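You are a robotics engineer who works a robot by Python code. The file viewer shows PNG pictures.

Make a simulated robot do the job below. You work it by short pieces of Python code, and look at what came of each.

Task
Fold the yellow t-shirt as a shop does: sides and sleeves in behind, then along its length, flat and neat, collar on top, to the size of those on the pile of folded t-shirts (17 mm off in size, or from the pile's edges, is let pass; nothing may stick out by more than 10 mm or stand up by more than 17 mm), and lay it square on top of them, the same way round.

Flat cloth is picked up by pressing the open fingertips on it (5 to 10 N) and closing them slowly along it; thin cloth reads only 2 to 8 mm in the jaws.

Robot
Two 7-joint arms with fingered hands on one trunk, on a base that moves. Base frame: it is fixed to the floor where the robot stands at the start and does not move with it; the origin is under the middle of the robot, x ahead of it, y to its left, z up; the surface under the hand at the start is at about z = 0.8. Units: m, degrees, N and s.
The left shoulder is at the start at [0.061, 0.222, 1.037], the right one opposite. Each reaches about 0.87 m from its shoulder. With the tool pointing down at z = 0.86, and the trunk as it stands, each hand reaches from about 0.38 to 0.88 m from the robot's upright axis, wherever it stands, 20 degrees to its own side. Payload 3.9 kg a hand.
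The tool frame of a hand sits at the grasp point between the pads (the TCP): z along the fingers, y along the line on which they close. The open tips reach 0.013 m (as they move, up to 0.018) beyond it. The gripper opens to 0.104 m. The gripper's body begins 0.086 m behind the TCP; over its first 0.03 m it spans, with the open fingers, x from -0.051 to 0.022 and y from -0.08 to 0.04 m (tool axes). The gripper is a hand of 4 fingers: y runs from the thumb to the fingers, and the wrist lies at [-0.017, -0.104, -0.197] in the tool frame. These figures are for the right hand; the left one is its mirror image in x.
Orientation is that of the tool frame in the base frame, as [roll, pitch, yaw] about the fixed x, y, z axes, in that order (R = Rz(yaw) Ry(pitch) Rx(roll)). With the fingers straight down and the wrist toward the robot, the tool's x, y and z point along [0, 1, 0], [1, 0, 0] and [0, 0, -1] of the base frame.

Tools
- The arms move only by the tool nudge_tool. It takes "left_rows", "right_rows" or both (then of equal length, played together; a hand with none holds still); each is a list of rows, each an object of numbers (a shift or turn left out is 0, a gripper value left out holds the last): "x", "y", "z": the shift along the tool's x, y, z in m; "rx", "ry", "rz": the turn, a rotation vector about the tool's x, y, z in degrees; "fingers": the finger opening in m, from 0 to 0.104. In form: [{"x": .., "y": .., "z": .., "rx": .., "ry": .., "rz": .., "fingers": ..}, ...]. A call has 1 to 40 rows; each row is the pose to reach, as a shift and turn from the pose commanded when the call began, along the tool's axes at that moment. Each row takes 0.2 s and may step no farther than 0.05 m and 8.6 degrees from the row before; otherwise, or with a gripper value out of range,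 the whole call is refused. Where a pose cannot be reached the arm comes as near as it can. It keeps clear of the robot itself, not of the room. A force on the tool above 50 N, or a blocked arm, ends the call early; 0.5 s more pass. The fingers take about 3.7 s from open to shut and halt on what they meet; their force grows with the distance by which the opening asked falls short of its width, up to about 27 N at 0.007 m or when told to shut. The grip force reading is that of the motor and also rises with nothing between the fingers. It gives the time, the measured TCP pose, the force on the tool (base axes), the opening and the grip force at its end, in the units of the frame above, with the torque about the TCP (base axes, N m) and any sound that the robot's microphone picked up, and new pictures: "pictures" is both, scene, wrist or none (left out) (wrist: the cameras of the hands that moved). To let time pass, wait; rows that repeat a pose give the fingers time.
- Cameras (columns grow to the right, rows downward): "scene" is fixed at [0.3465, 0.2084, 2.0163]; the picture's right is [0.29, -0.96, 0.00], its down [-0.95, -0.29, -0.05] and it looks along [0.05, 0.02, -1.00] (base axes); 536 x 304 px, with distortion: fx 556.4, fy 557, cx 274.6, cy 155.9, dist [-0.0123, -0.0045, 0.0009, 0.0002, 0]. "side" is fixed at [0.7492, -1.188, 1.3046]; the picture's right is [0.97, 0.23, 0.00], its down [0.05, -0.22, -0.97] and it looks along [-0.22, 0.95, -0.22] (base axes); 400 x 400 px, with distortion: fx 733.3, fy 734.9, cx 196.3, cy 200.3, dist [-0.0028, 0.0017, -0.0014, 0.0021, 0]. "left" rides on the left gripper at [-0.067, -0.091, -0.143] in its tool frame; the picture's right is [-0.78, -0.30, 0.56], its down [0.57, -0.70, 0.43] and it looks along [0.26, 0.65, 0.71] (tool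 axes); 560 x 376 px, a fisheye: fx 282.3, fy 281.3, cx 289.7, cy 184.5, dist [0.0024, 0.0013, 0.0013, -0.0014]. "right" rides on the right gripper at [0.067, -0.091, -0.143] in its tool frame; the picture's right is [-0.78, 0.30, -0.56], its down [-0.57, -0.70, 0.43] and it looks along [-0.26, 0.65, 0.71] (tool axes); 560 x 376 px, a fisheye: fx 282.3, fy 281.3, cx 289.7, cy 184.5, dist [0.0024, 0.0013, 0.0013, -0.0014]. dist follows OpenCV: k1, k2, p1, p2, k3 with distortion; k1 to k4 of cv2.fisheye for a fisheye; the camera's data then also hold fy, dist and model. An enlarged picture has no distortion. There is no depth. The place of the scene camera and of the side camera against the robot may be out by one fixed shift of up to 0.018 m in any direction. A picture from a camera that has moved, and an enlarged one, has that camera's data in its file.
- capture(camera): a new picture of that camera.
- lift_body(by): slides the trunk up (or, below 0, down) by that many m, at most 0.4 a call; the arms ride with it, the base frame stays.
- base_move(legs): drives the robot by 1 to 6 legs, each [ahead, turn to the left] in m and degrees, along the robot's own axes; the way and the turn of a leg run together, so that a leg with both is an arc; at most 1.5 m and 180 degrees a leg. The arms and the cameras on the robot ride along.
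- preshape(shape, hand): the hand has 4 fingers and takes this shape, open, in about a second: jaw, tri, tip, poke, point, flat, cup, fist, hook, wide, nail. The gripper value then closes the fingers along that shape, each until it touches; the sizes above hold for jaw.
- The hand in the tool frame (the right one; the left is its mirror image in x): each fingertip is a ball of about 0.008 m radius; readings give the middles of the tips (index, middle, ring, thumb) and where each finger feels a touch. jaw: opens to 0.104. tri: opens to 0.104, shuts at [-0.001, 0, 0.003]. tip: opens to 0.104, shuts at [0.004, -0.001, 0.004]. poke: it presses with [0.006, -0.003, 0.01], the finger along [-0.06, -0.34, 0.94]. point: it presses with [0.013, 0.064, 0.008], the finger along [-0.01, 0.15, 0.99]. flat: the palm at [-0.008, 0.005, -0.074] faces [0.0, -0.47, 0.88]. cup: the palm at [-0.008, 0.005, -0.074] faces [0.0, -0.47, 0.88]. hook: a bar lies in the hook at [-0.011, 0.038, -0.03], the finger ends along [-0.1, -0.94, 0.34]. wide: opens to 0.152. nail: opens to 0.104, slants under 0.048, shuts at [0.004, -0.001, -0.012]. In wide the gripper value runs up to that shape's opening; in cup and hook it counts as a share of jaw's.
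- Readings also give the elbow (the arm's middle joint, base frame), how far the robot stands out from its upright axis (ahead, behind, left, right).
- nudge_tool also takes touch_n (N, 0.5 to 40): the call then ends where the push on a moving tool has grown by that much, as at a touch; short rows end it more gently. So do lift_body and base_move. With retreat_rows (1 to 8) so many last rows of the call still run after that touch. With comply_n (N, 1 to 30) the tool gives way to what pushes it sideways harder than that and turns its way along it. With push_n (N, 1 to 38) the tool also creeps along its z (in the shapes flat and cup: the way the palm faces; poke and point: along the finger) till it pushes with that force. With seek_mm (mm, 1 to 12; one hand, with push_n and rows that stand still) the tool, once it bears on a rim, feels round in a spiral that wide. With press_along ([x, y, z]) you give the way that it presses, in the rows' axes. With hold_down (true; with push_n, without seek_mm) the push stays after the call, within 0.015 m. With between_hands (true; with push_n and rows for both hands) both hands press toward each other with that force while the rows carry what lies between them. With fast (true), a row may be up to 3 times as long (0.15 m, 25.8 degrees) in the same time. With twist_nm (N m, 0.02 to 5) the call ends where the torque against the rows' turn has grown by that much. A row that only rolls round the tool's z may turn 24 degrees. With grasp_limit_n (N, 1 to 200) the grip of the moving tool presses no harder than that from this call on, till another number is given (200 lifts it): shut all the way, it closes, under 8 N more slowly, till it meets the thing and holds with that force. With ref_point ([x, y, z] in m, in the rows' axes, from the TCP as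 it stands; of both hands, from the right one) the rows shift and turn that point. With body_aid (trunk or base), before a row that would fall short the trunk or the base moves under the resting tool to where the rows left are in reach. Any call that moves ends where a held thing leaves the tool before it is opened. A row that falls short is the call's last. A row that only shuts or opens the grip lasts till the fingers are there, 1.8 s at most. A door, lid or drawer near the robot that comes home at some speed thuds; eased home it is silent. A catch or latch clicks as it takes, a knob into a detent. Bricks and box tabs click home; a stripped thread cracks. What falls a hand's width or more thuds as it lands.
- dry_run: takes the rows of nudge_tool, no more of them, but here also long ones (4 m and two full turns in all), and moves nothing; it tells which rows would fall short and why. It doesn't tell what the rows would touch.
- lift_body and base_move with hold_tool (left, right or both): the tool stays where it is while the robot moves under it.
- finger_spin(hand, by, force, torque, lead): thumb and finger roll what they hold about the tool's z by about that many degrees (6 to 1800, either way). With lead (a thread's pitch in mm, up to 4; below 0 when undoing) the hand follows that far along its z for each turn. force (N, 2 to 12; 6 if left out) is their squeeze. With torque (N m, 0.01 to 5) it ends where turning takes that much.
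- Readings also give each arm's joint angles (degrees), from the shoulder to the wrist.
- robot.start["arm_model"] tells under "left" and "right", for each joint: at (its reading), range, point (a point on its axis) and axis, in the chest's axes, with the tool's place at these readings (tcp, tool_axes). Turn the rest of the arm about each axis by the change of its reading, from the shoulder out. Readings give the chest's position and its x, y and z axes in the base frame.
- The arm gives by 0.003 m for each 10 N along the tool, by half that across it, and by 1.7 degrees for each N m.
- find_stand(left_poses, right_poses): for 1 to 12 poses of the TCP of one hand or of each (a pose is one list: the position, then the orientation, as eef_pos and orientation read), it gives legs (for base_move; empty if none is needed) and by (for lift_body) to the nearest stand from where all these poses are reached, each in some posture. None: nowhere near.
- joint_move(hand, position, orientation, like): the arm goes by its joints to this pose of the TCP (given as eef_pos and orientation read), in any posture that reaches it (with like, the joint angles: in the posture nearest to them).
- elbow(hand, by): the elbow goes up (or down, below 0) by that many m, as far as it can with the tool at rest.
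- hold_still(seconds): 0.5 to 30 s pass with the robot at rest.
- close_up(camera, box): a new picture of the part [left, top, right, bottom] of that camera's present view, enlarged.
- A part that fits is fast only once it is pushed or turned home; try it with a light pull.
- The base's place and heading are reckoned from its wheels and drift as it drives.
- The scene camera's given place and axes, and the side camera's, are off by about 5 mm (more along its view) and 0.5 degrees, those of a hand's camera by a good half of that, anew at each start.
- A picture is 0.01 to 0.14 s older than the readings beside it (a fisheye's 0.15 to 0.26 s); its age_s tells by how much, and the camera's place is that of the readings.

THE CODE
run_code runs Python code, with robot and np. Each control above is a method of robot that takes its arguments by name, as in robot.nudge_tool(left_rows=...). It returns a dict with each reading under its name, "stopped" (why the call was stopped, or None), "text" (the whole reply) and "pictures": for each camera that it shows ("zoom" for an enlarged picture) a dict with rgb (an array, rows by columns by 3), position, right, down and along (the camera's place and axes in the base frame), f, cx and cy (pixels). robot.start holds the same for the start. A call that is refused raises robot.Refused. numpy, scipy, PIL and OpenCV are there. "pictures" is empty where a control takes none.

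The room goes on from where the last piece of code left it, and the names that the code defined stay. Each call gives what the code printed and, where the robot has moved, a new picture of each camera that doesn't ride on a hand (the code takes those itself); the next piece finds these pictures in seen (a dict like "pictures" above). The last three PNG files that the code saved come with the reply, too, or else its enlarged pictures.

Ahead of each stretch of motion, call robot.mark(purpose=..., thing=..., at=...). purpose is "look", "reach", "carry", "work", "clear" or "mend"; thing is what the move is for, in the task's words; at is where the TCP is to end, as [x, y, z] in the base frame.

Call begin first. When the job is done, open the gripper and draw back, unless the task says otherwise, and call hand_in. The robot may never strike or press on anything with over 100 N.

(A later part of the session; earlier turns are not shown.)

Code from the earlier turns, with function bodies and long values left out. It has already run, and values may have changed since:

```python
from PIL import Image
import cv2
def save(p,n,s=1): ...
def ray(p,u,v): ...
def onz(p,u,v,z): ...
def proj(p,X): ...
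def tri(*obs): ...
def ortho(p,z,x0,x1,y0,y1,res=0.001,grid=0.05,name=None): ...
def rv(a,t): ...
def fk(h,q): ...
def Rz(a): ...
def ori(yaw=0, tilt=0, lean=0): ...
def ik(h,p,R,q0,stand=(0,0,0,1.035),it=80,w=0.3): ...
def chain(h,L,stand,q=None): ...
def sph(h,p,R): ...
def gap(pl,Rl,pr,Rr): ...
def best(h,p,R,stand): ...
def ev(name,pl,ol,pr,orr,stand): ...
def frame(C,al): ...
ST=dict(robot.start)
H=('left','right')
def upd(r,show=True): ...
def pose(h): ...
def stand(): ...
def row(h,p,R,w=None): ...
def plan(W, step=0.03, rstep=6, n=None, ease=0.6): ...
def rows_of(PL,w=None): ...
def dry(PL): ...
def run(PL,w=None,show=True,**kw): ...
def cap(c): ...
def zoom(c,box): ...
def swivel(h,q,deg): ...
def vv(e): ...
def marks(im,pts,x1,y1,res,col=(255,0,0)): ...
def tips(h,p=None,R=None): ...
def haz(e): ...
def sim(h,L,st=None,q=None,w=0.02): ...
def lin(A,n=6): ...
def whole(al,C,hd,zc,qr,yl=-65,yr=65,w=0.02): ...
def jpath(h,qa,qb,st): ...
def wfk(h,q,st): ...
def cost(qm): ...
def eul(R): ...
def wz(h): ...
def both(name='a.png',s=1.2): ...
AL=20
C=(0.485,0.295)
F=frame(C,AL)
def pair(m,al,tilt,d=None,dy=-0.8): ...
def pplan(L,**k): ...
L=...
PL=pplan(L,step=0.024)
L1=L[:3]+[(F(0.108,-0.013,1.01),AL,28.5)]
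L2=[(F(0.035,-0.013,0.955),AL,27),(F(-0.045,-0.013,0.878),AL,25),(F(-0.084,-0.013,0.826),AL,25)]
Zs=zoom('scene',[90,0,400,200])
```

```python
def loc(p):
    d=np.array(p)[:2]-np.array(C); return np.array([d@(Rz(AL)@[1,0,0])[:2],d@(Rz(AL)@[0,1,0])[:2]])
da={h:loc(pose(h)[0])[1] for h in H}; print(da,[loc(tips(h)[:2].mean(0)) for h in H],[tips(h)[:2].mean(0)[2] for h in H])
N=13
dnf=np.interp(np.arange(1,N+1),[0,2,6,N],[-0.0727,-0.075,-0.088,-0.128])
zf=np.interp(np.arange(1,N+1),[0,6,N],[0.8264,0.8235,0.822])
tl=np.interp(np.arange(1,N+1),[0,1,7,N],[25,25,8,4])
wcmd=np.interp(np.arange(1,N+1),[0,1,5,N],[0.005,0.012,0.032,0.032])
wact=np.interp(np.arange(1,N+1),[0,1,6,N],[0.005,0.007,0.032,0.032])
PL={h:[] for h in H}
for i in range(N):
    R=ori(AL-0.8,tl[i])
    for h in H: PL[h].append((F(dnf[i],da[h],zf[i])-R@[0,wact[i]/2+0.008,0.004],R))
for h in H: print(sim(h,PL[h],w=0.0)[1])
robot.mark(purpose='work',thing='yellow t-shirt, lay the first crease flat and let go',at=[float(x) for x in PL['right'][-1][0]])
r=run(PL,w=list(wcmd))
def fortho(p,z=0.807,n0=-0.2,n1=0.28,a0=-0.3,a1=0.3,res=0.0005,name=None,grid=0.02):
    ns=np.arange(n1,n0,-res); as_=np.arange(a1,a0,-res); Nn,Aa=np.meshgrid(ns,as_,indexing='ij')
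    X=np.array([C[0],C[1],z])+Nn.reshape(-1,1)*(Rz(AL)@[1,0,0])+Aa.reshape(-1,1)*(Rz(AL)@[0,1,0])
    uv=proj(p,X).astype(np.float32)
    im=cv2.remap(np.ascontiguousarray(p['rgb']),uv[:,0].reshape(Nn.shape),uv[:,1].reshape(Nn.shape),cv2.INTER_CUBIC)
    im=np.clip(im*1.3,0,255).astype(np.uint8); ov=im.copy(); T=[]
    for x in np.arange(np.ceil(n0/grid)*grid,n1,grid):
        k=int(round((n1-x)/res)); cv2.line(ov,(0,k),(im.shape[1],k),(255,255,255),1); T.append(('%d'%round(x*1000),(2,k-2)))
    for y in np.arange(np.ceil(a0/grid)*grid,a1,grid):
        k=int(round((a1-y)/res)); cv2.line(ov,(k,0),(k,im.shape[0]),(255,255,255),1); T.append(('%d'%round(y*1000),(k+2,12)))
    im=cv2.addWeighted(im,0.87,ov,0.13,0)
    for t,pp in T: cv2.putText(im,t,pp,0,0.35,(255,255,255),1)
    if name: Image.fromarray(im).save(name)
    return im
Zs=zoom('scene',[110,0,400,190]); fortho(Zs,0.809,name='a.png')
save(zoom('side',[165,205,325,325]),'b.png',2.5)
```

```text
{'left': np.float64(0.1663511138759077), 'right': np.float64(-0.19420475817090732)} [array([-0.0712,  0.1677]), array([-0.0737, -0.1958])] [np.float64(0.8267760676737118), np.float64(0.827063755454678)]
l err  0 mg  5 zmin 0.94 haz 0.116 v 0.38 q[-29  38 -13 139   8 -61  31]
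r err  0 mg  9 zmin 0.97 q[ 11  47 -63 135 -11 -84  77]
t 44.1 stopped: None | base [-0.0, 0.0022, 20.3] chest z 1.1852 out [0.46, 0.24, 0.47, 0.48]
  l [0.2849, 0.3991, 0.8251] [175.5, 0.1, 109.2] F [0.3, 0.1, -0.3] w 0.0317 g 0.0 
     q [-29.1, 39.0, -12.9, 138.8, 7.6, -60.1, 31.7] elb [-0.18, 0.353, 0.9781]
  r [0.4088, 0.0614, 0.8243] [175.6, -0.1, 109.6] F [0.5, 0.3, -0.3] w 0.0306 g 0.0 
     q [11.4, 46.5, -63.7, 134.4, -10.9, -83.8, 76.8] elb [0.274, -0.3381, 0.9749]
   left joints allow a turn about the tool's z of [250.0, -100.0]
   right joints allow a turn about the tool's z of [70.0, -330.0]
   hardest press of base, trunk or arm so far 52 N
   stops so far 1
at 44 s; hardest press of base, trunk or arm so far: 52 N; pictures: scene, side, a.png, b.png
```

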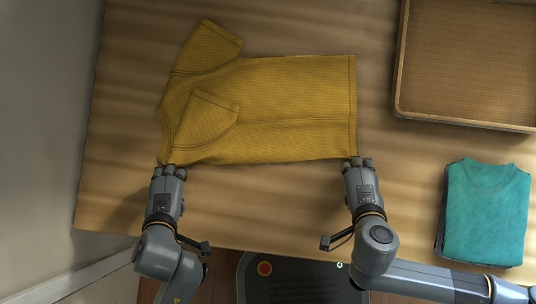

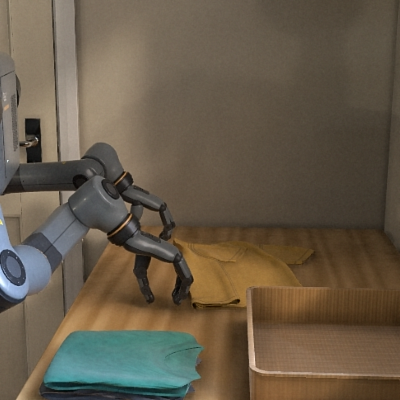

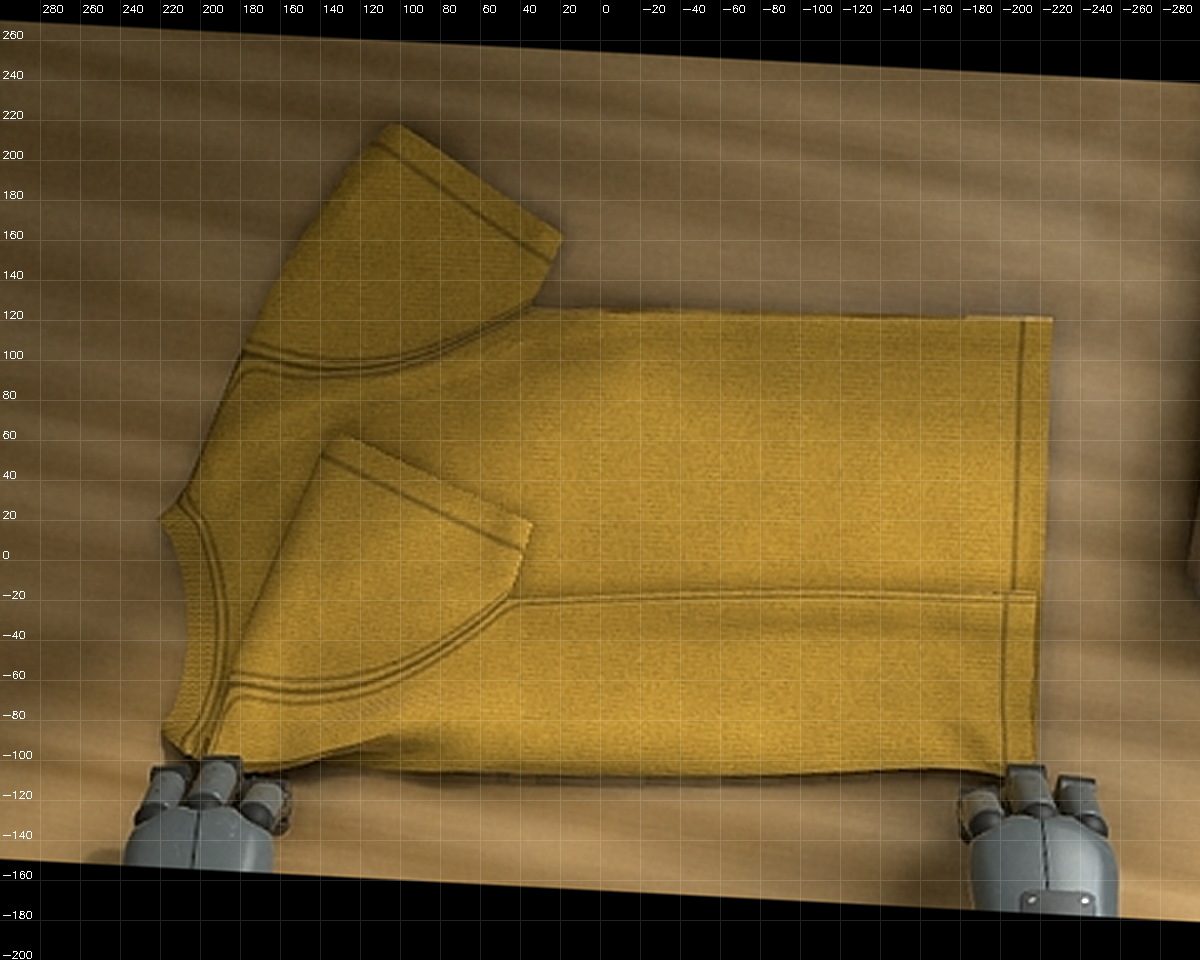

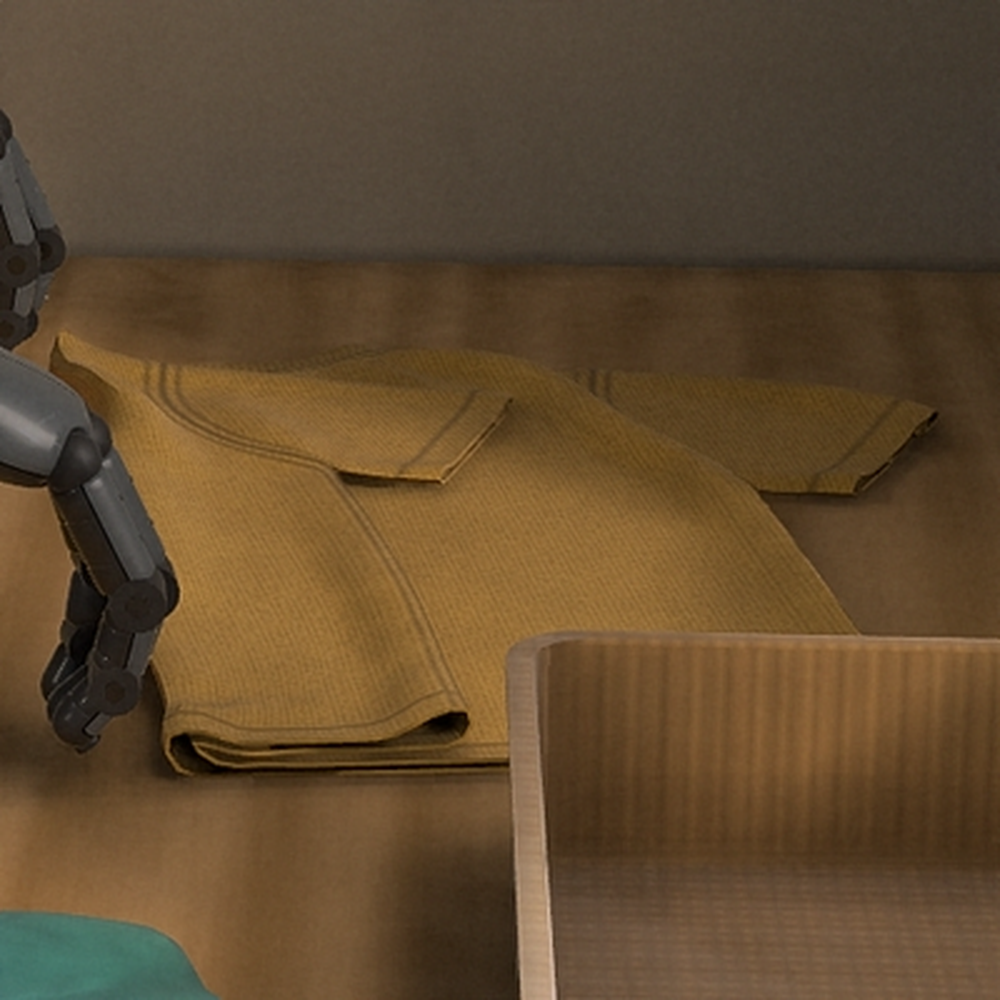

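```python
save(zoom('left',[240,40,480,280]),'a.png',1.8);save(zoom('right',[100,40,340,280]),'b.png',1.8)
```

```text
at 44 s; hardest press of base, trunk or arm so far: 52 N; pictures: a.png, b.png
```

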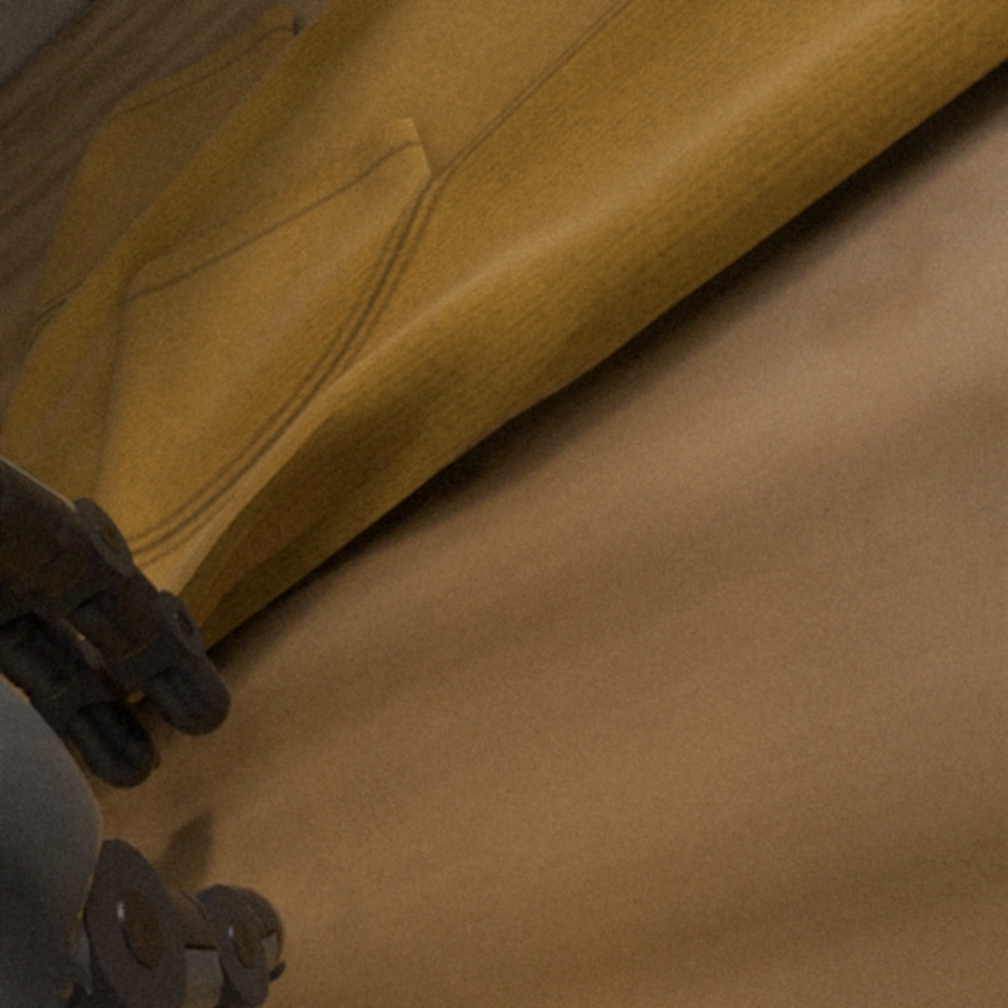

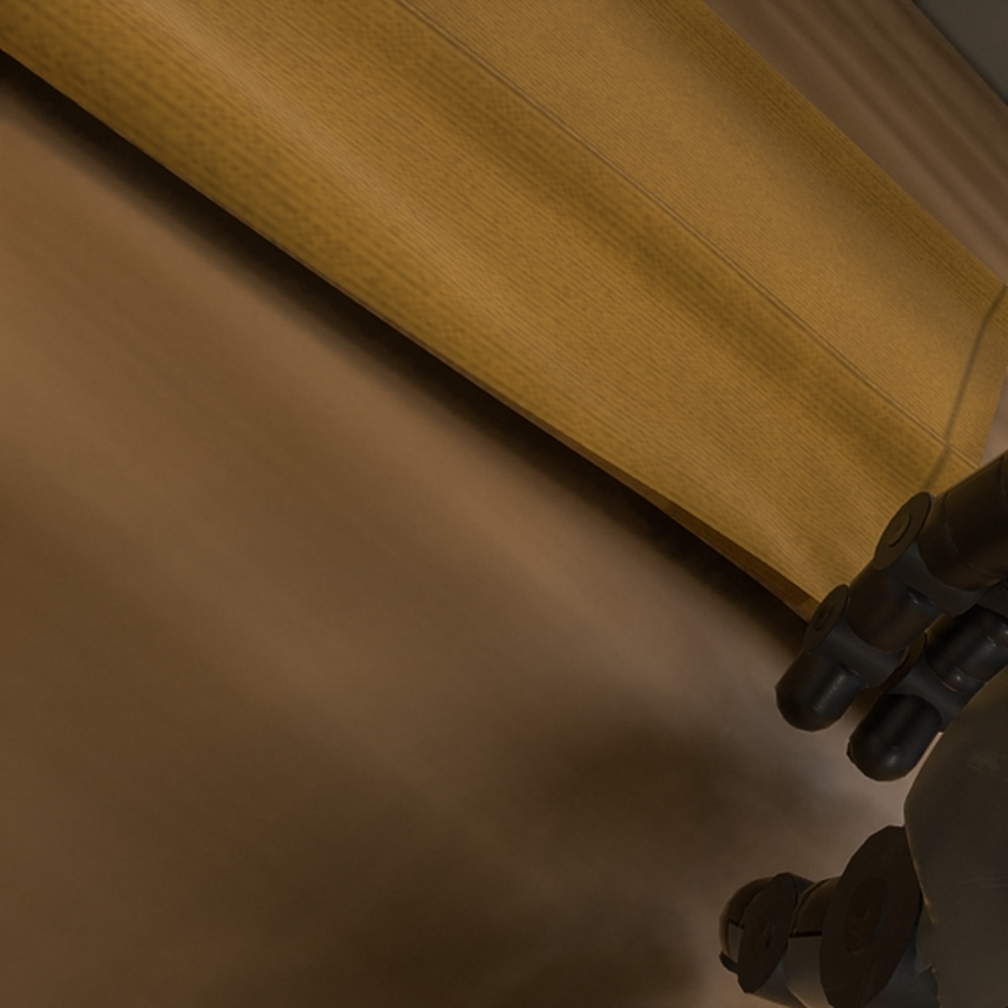

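```python
Rd=ori(AL,0)
robot.mark(purpose='mend',thing='yellow t-shirt, draw the first flap outward',at=[float(x) for x in F(-0.018,-0.17,0.818)])
PL=plan({'left':[(F(-0.145,0.165,0.86),Rd),(F(-0.06,0.161,0.878),Rd),(F(0.008,0.158,0.85),Rd)],'right':[(F(-0.145,-0.192,0.86),Rd),(F(-0.07,-0.18,0.875),Rd),(F(-0.018,-0.17,0.85),Rd)]},step=0.022)
for h in H: print(sim(h,PL[h],w=0.0)[1])
r=run(PL,w={'left':0.070,'right':0.031},pictures='wrist')
def fm(im,pts,n1,a1,res,col=(0,255,255)):
    for p in pts:
        n,a=loc(p); cv2.circle(im,(int(round((a1-a)/res)),int(round((n1-n)/res))),3,col,-1)
    return im
def wo(z=0.81,half=0.12,res=0.0004,name='a.png',pics=None):
    ims=[]
    for h in H:
        n,a=loc(pose(h)[0]); p=pics[h] if pics else cap(h)
        im=fortho(p,z,n-half,n+half,a-half,a+half,res); ims.append(fm(im,tips(h),n+half,a+half,res)[:int(2*half/res)-1,:int(2*half/res)-1])
    Image.fromarray(np.hstack(ims)).save(name)
wo(0.812,pics=r['pictures'])
```

```text
l err  0 mg  2 zmin 0.96 haz 0.078 v 0.42 q[  9  39 -19 114  21 -73  33]
r err  0 mg  6 zmin 0.98 q[ 30  36 -54 115  12 -83  67]
t 46.7 stopped: None | base [-0.0, 0.0022, 20.3] chest z 1.1854 out [0.64, 0.24, 0.47, 0.43]
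  l [0.4392, 0.4473, 0.8486] [-179.8, -0.3, 109.9] F [0.4, -0.1, -0.1] w 0.0693 g 0.1 
     q [8.6, 38.5, -18.4, 113.7, 21.4, -73.4, 32.0] elb [-0.0029, 0.4181, 0.9609]
  r [0.5269, 0.1284, 0.8499] [-179.6, -0.1, 109.7] F [0.2, 0.1, -0.1] w 0.0308 g 0.1 
     q [29.5, 35.1, -52.9, 114.4, 11.6, -83.9, 66.1] elb [0.3441, -0.2519, 0.981]
   left joints allow a turn about the tool's z of [210.0, -110.0]
   right joints allow a turn about the tool's z of [50.0, -240.0]
   hardest press of base, trunk or arm so far 52 N
   stops so far 1
at 47 s; hardest press of base, trunk or arm so far: 52 N; pictures: scene, side, a.png
```

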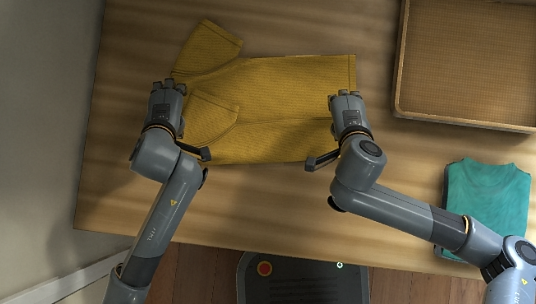

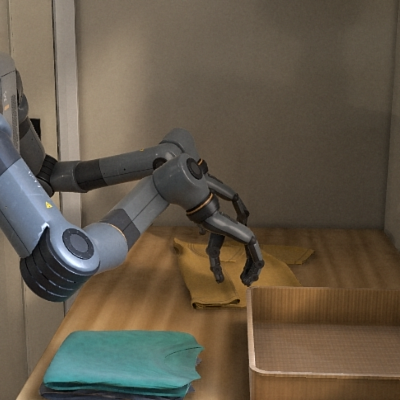

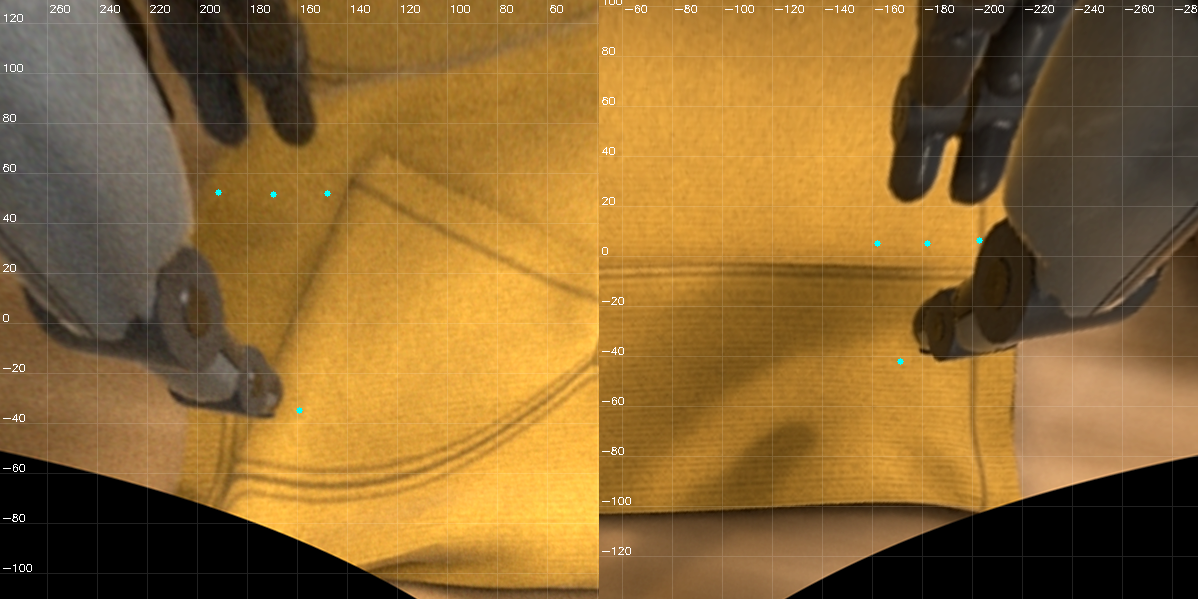

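```python
def hold(n,w=None,hands=H,**k):
    return upd(robot.nudge_tool(**{h+'_rows':[({} if w is None else {'fingers':float(w)}) for i in range(n)] for h in hands},**k),k.get('pictures') is not None)
r=run(plan({'left':[(F(0.008,0.157,0.823),Rd)],'right':[(F(-0.009,-0.17,0.824),Rd)]},step=0.012),show=False)
r=hold(4,push_n=4); print(ST['left_force'],ST['right_force'],ST['left_eef_pos'],ST['right_eef_pos'],ST['left_ft_torque'],ST['right_ft_torque'])
N=9
w0={'left':0.070,'right':0.031}; dw={'left':0.033,'right':0.038}
kw={h+'_rows':[{'y':-dw[h]/2*min(1,(i+1)/N),'fingers':w0[h]+dw[h]*min(1,(i+1)/N)} for i in range(N+1)] for h in H}
r=upd(robot.nudge_tool(**kw,push_n=4,pictures='wrist'))
wo(0.812,pics=r['pictures'],name='c.png')
Zs=zoom('scene',[110,0,400,190]); fortho(Zs,0.809,name='a.png')
save(zoom('side',[165,205,325,325]),'b.png',2.5)
```

```text
[0.4, 0.3, 0.9] [0.7, 0.0, 2.8] [0.438, 0.4447, 0.8173] [0.534, 0.1325, 0.8183] [-0.06, 0.05, -0.03] [-0.05, 0.13, 0.02]
t 51.4 stopped: None | base [-0.0001, 0.0022, 20.3] chest z 1.1851 out [0.63, 0.24, 0.47, 0.43]
  l [0.4221, 0.438, 0.8146] [179.9, 0.2, 109.9] F [0.0, 0.3, 2.8] w 0.0935 g 0.1 
     q [3.6, 37.5, -19.7, 113.6, 18.1, -68.6, 32.5] elb [-0.0249, 0.4069, 0.952]
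  r [0.5148, 0.1248, 0.8175] [180.0, -0.1, 110.1] F [-0.8, -0.5, 5.7] w 0.055 g 12.0 
     q [26.9, 35.6, -56.0, 112.9, 8.0, -79.9, 68.1] elb [0.3329, -0.261, 0.9741]
   left joints allow a turn about the tool's z of [210.0, -110.0]
   right joints allow a turn about the tool's z of [60.0, -240.0]
   hardest press of base, trunk or arm so far 52 N
   stops so far 1
at 53 s; hardest press of base, trunk or arm so far: 52 N; pictures: scene, side, c.png, a.png, b.png
```

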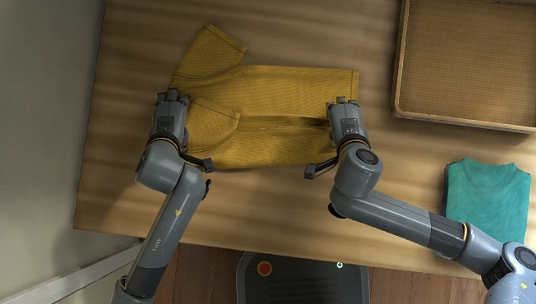

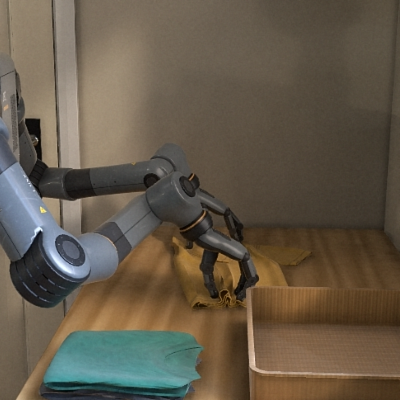

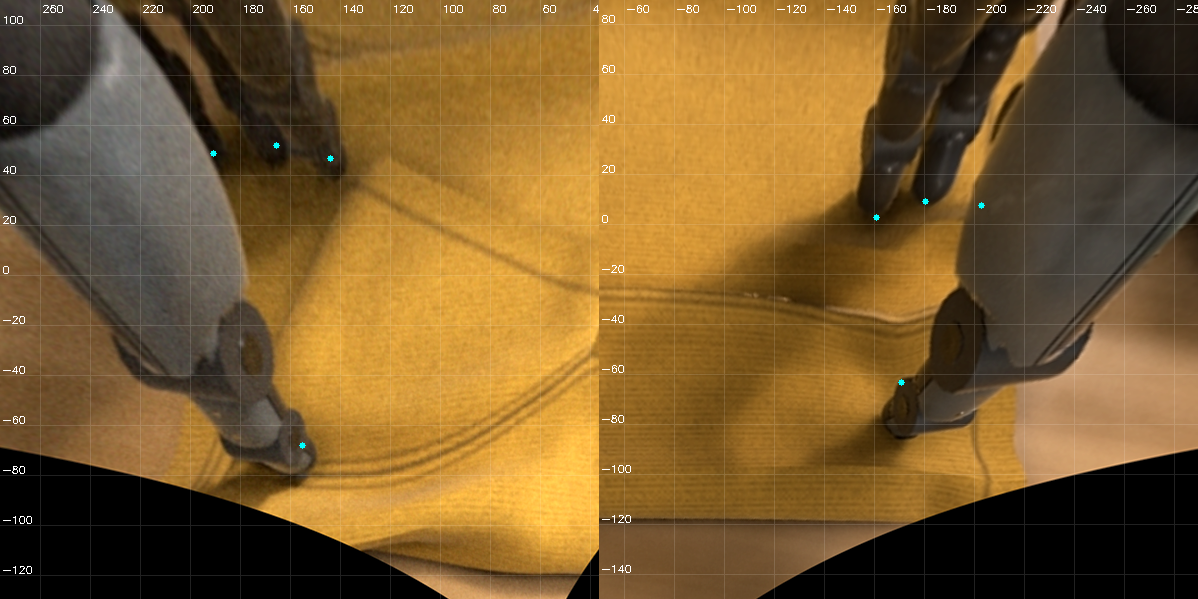

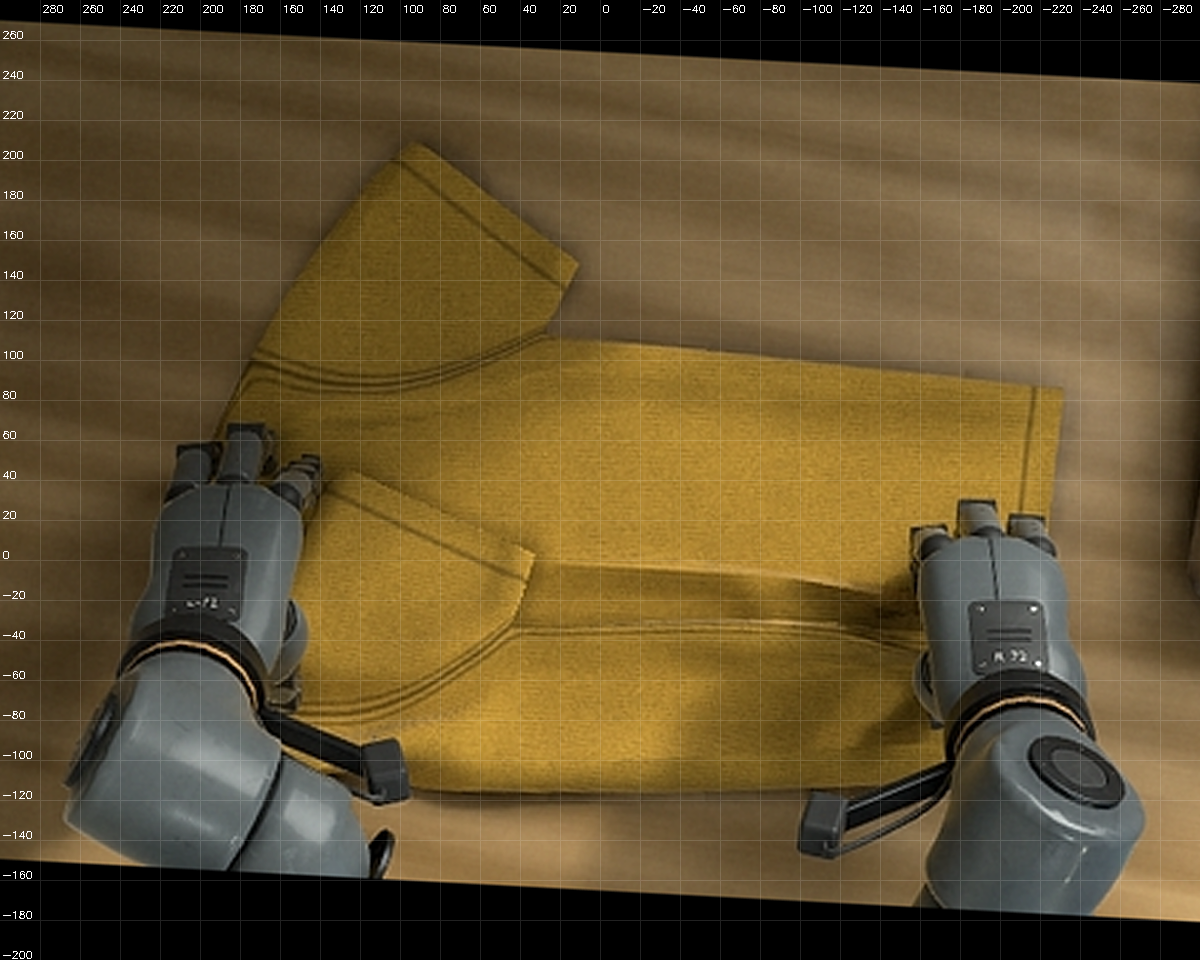

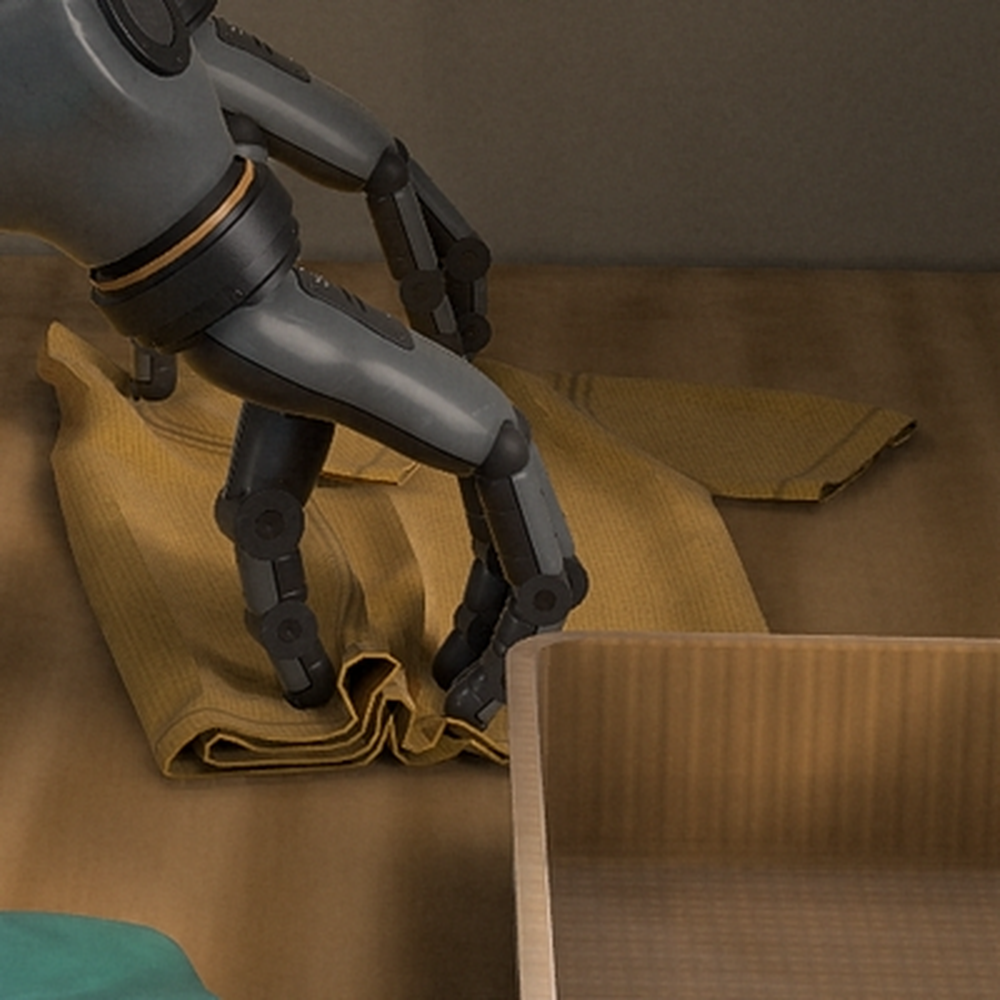

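```python
print(r['text'])
both('a.png')
save(zoom('side',[185,265,255,320]),'b.png',2.5)
```

```text
time_s: 51.4
left_eef_pos: [0.4221, 0.438, 0.8146]
left_orientation: [179.9, 0.2, 109.9]
left_force: [0.0, 0.3, 2.8]
left_ft_torque: [-0.07, 0.06, -0.06]
left_width: 0.0935
left_grasp_force: 0.1
left_shape: jaw
left_fingertips: [[-0.0119, 0.057, 0.0036], [0.0097, 0.0618, 0.0038], [0.0351, 0.0588, 0.0003], [-0.0011, -0.0579, -0.0001]]
left_joint angles: [3.6, 37.5, -19.7, 113.6, 18.1, -68.6, 32.5]
left_elbow: [-0.0249, 0.4069, 0.952]
right_eef_pos: [0.5148, 0.1248, 0.8175]
right_orientation: [180.0, -0.1, 110.1]
right_force: [-0.8, -0.5, 5.7]
right_ft_torque: [-0.08, 0.28, 0.03]
right_width: 0.055
right_grasp_force: 12.0
right_shape: jaw
right_fingertips: [[0.0093, 0.0331, 0.0038], [-0.0104, 0.0396, 0.0046], [-0.033, 0.0379, 0.0012], [-0.0006, -0.0328, 0.0032]]
right_joint angles: [26.9, 35.6, -56.0, 112.9, 8.0, -79.9, 68.1]
right_elbow: [0.3329, -0.261, 0.9741]
left joints allow a turn about the tool's z of: [210.0, -110.0]
right joints allow a turn about the tool's z of: [60.0, -240.0]
trunk travel left (down, up): [-0.638, 0.302]
robot x, y, heading: [-0.0001, 0.0022, 20.3]
stands out: [0.63, 0.24, 0.47, 0.43]
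chest position: [-0.001, -0.0006, 1.1851]
chest axes: [[0.9381, 0.3463, 0.0013], [-0.3463, 0.9381, 0.0], [-0.0012, -0.0005, 1.0]]
hardest press of base, trunk or arm so far: 52 N
stops so far: 1
at 55 s; hardest press of base, trunk or arm so far: 52 N; pictures: a.png, b.png
```

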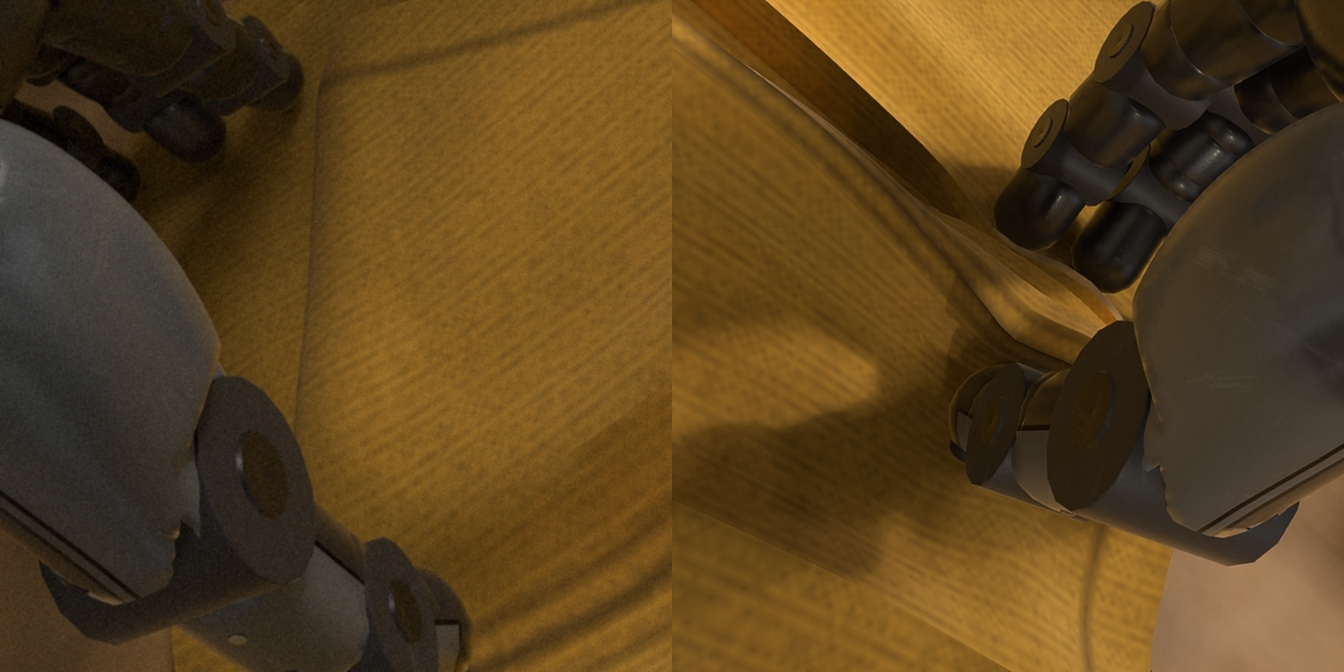

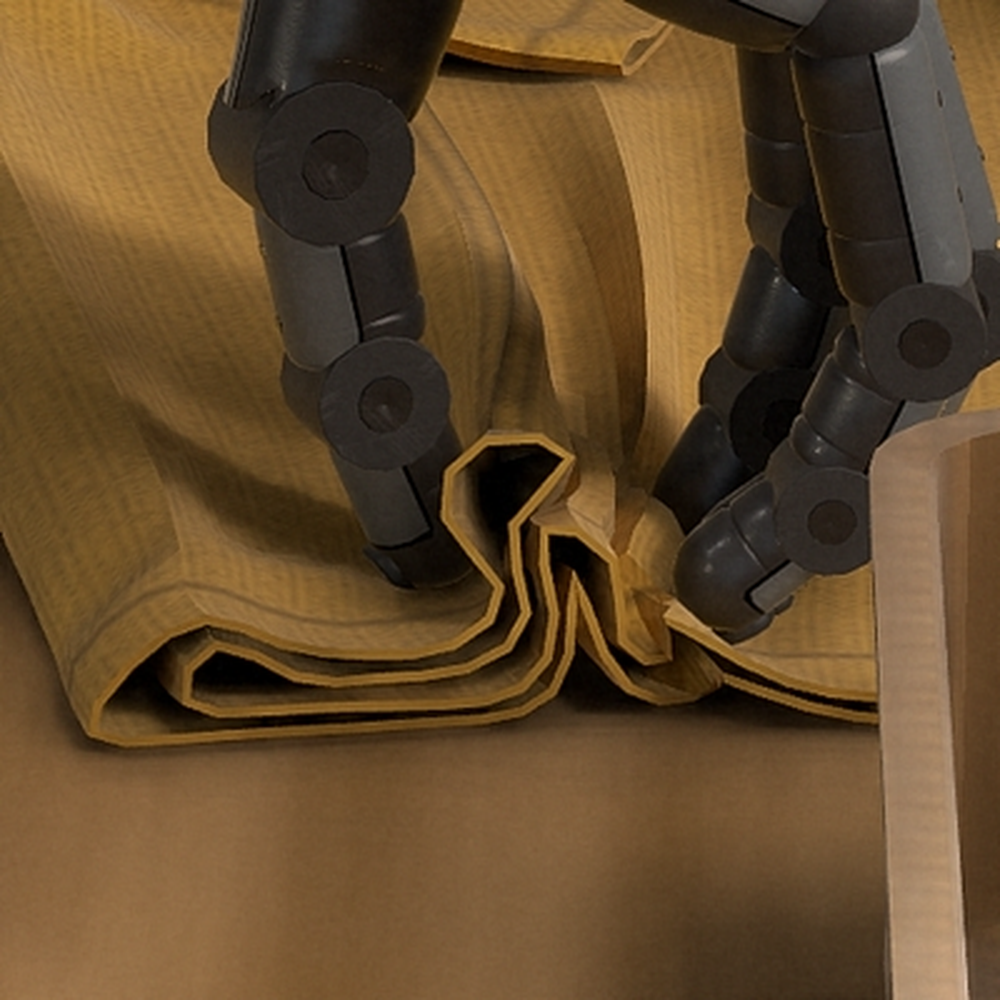

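```python
pl,Rl=pose('left');pr,Rr=pose('right')
robot.mark(purpose='clear',thing='yellow t-shirt',at=[float(x) for x in pr+[0,0,0.05]])
r=run(plan({'left':[(pl+[0,0,0.05],Rl)],'right':[(pr+[0,0,0.05],Rr)]},step=0.012),pictures='wrist')
wo(0.812,pics=r['pictures'],name='c.png')
Zs=zoom('scene',[110,0,400,190]); fortho(Zs,0.809,name='a.png')
save(zoom('side',[165,205,325,325]),'b.png',2.5)
```

```text
t 56.9 stopped: None | base [-0.0, 0.0022, 20.3] chest z 1.1848 out [0.63, 0.24, 0.48, 0.43]
  l [0.4227, 0.439, 0.8629] [-179.9, 0.2, 110.0] F [0.2, 0.1, -0.5] w 0.0957 g 0.1 
     q [6.1, 39.2, -16.6, 118.8, 21.9, -75.9, 32.6] elb [-0.0161, 0.4181, 0.9601]
  r [0.516, 0.1256, 0.8648] [179.9, 0.0, 110.1] F [0.3, 0.2, 0.1] w 0.0691 g 0.2 
     q [29.1, 35.8, -52.5, 118.0, 11.5, -86.4, 66.1] elb [0.3431, -0.256, 0.9821]
   left joints allow a turn about the tool's z of [220.0, -100.0]
   right joints allow a turn about the tool's z of [50.0, -240.0]
   hardest press of base, trunk or arm so far 52 N
   stops so far 1
at 58 s; hardest press of base, trunk or arm so far: 52 N; pictures: scene, side, c.png, a.png, b.png
```

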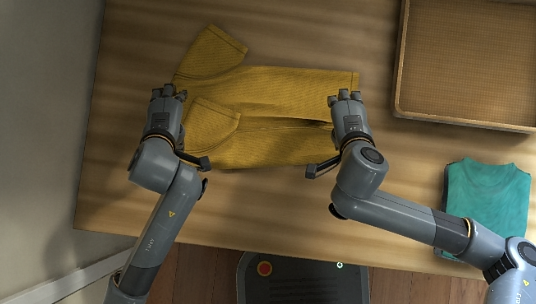

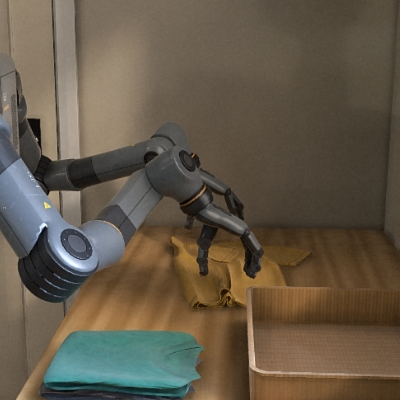

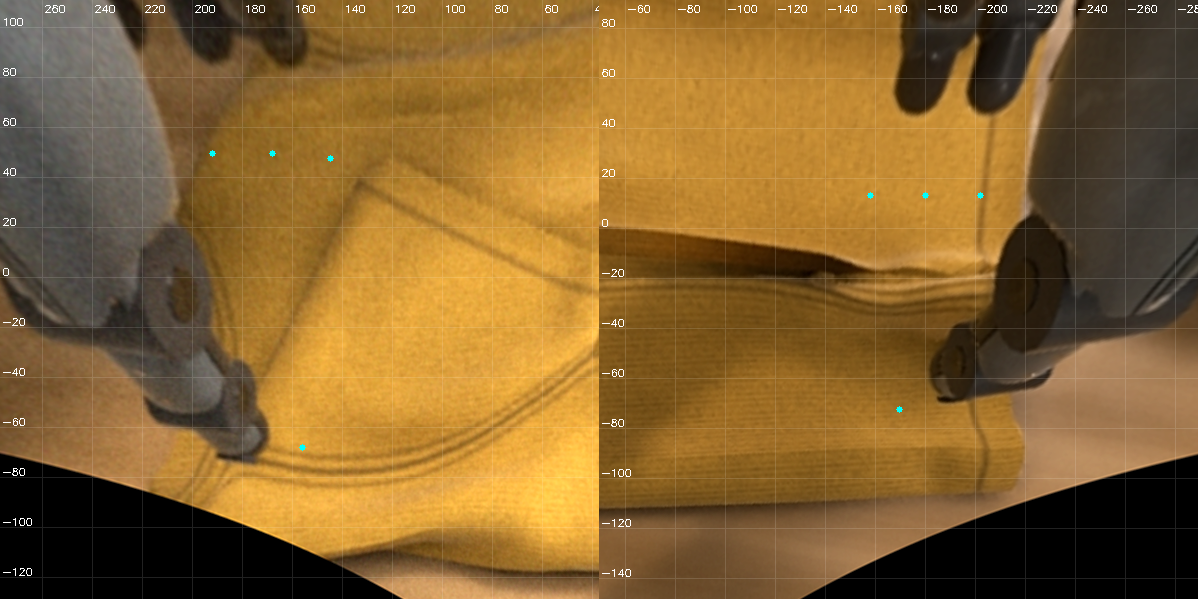

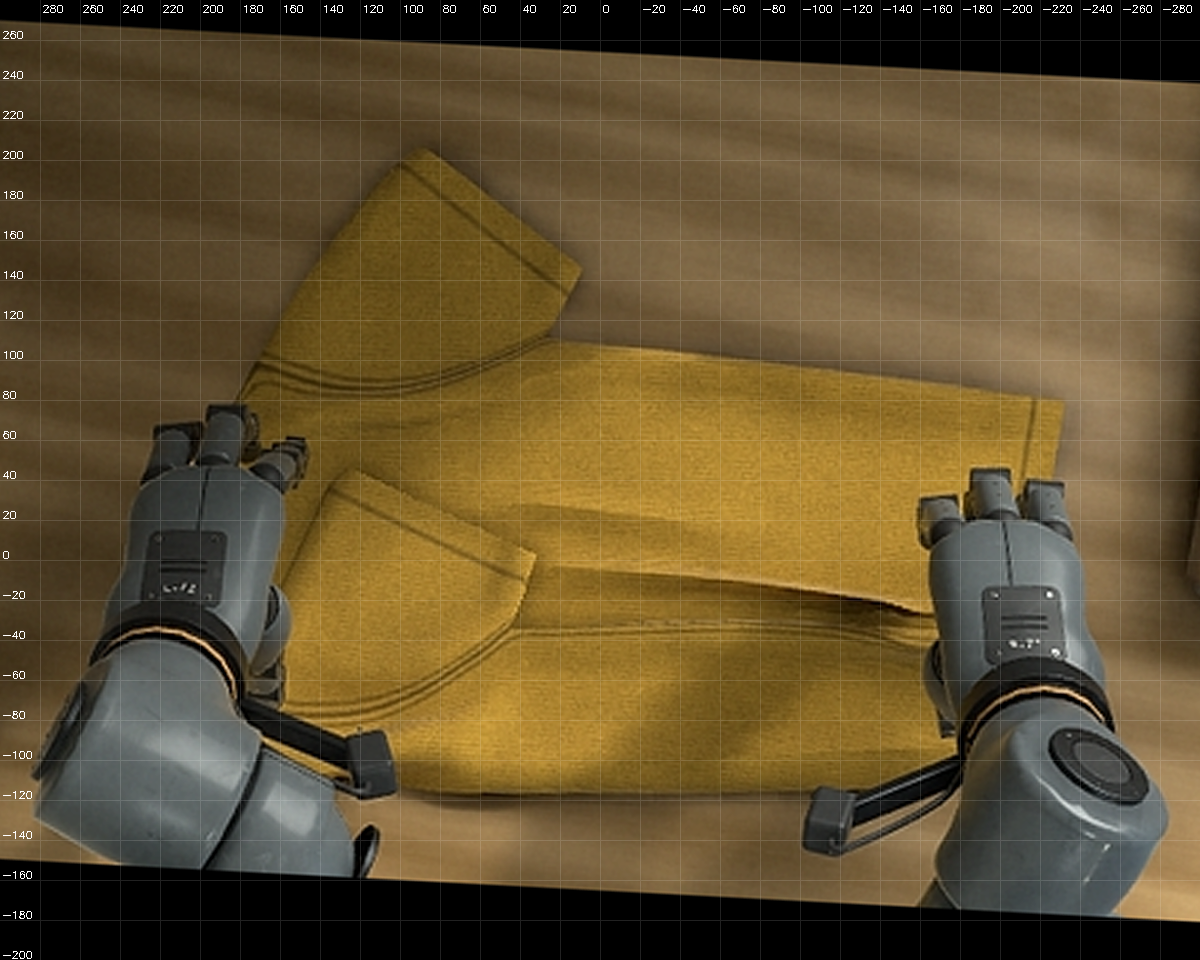

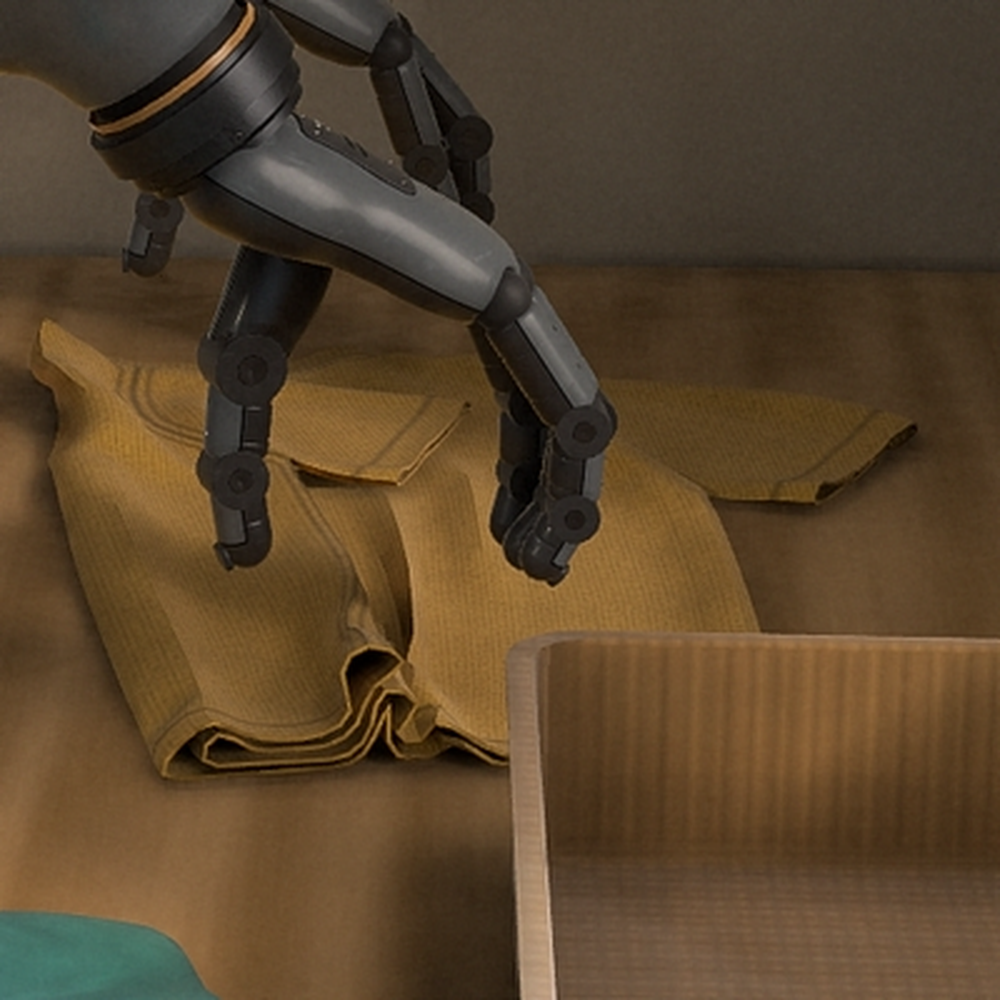

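```python
def trial(seq,st,q=None,last=None,w=0.0):
    q=q or {h:ST[h+'_joint angles'] for h in H}; q=dict(q); last=last or {h:pose(h) for h in H}; last=dict(last)
    for nm,a,b in seq:
        o=[]
        for h,t in zip(H,(a,b)):
            q[h],s=sim(h,lin([last[h],t]),st,q[h],w); last[h]=t; o.append(s)
        print(nm,' | '.join(o),'gap %.3f'%gap(*a,*b))
    return q,last
for dn0,tl,dz in((-0.19,20,0),(-0.15,25,0),(-0.19,10,0.2),(-0.23,0,0.25)):
    print('---',dn0,tl,dz)
    q,last=trial([('p',(F(.17,.087,.815),Rd),(F(.057,-.2,.815),Rd))],stand())
    st=stand()[:3]+(stand()[3]+dz,); last={h:(last[h][0]+[0,0,dz],last[h][1]) for h in H}
    trial([('top',(F(dn0,.105,1.285),ori(AL,tl)),(F(dn0,-.195,1.197),ori(AL,tl))),
      ('mid',(F(dn0+.22,.105,1.085),ori(AL,5)),(F(dn0+.22,-.195,0.997),ori(AL,5))),
      ('end',(F(dn0+.41,.105,.92),ori(AL,0)),(F(dn0+.39,-.195,0.84),ori(AL,0)))],st,q,last)
```

```text
--- -0.19 20 0
p l err  0 mg 32 zmin 0.96 haz 0.090 v 0.41 q[ 39  24 -30  69  21 -61  32] | r err  0 mg 29 zmin 0.98 q[ 34  34 -51  98  16 -71  61] gap 0.136
top l err 70 mg  0 zmin 0.98 haz 0.058 v 0.52 q[  46   74   23  144   88 -114   67] | r err145 mg  0 zmin 1.00 q[  65   63  -26  144   64 -115   94] gap 0.134
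mid l err 60 mg  0 zmin 1.13 haz 0.071 v 0.52 q[ 43  66 -29 125  51 -85  55] | r err118 mg  0 zmin 1.07 q[ 48  47 -48 120  30 -89  68] gap 0.134
end l err  0 mg 27 zmin 1.10 haz 0.084 v 0.49 q[ 59  38 -49  64  45 -60  36] | r err  0 mg 31 zmin 1.06 q[ 59  25 -59  59  34 -57  53] gap 0.131
--- -0.15 25 0
p l err  0 mg 32 zmin 0.96 haz 0.090 v 0.41 q[ 39  24 -30  69  21 -61  32] | r err  0 mg 29 zmin 0.98 q[ 34  34 -51  98  16 -71  61] gap 0.136
top l err 58 mg  0 zmin 0.98 haz 0.090 v 0.50 q[  46   65   13  144   68 -115   61] | r err 98 mg  0 zmin 1.00 q[  59   52  -33  144   38 -115   81] gap 0.134
mid l err 40 mg  0 zmin 1.10 haz 0.062 v 0.50 q[ 45  56 -27 115  45 -88  48] | r err 64 mg  0 zmin 1.07 q[ 49  42 -46 111  30 -86  62] gap 0.134
end l err  0 mg 31 zmin 1.09 haz 0.116 v 0.46 q[ 67  26 -46  41  46 -55  25] | r err  0 mg 32 zmin 1.06 q[ 67  13 -58  34  40 -49  42] gap 0.131
--- -0.19 10 0.2
p l err  0 mg 32 zmin 0.96 haz 0.090 v 0.41 q[ 39  24 -30  69  21 -61  32] | r err  0 mg 29 zmin 0.98 q[ 34  34 -51  98  16 -71  61] gap 0.136
top l err166 mg  0 zmin 1.11 haz 0.111 v 0.41 q[   4   21  -10  144    8 -115   27] | r err 88 mg  0 zmin 1.12 q[   9   27  -54  144  -19 -113   52] gap 0.134
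mid l err 93 mg  0 zmin 1.10 haz 0.215 v 0.33 q[ 12   4  -7 112  -2 -81  11] | r err 25 mg  0 zmin 1.12 q[ 17  21 -40 100  -4 -70  50] gap 0.134
end l err 12 mg 21 zmin 1.11 haz 0.238 v 0.36 q[ 59  17 -71  23  58 -29  31] | r err 41 mg  8 zmin 1.13 q[  63    1 -139   16   95  -16   64] gap 0.131
--- -0.23 0 0.25
p l err  0 mg 32 zmin 0.96 haz 0.090 v 0.41 q[ 39  24 -30  69  21 -61  32] | r err  0 mg 29 zmin 0.98 q[ 34  34 -51  98  16 -71  61] gap 0.136
top l err196 mg  0 zmin 1.16 haz 0.148 v 0.41 q[ -11   18  -15  144    3 -115   23] | r err 91 mg  0 zmin 1.17 q[   1   29  -57  144  -18 -112   54] gap 0.134
mid l err110 mg  0 zmin 1.14 haz 0.255 v 0.32 q[  1  -2  -8 115  -7 -74   6] | r err 26 mg  0 zmin 1.17 q[ 11  23 -44 100 -10 -64  55] gap 0.134
end l err  0 mg 11 zmin 1.15 haz 0.269 v 0.36 q[ 53   4  -6  13   6 -27  14] | r err 32 mg 18 zmin 1.17 q[  56    6 -124   21   49  -16   92] gap 0.131
at 58 s; hardest press of base, trunk or arm so far: 52 N; pictures: none, as the robot has not moved
```

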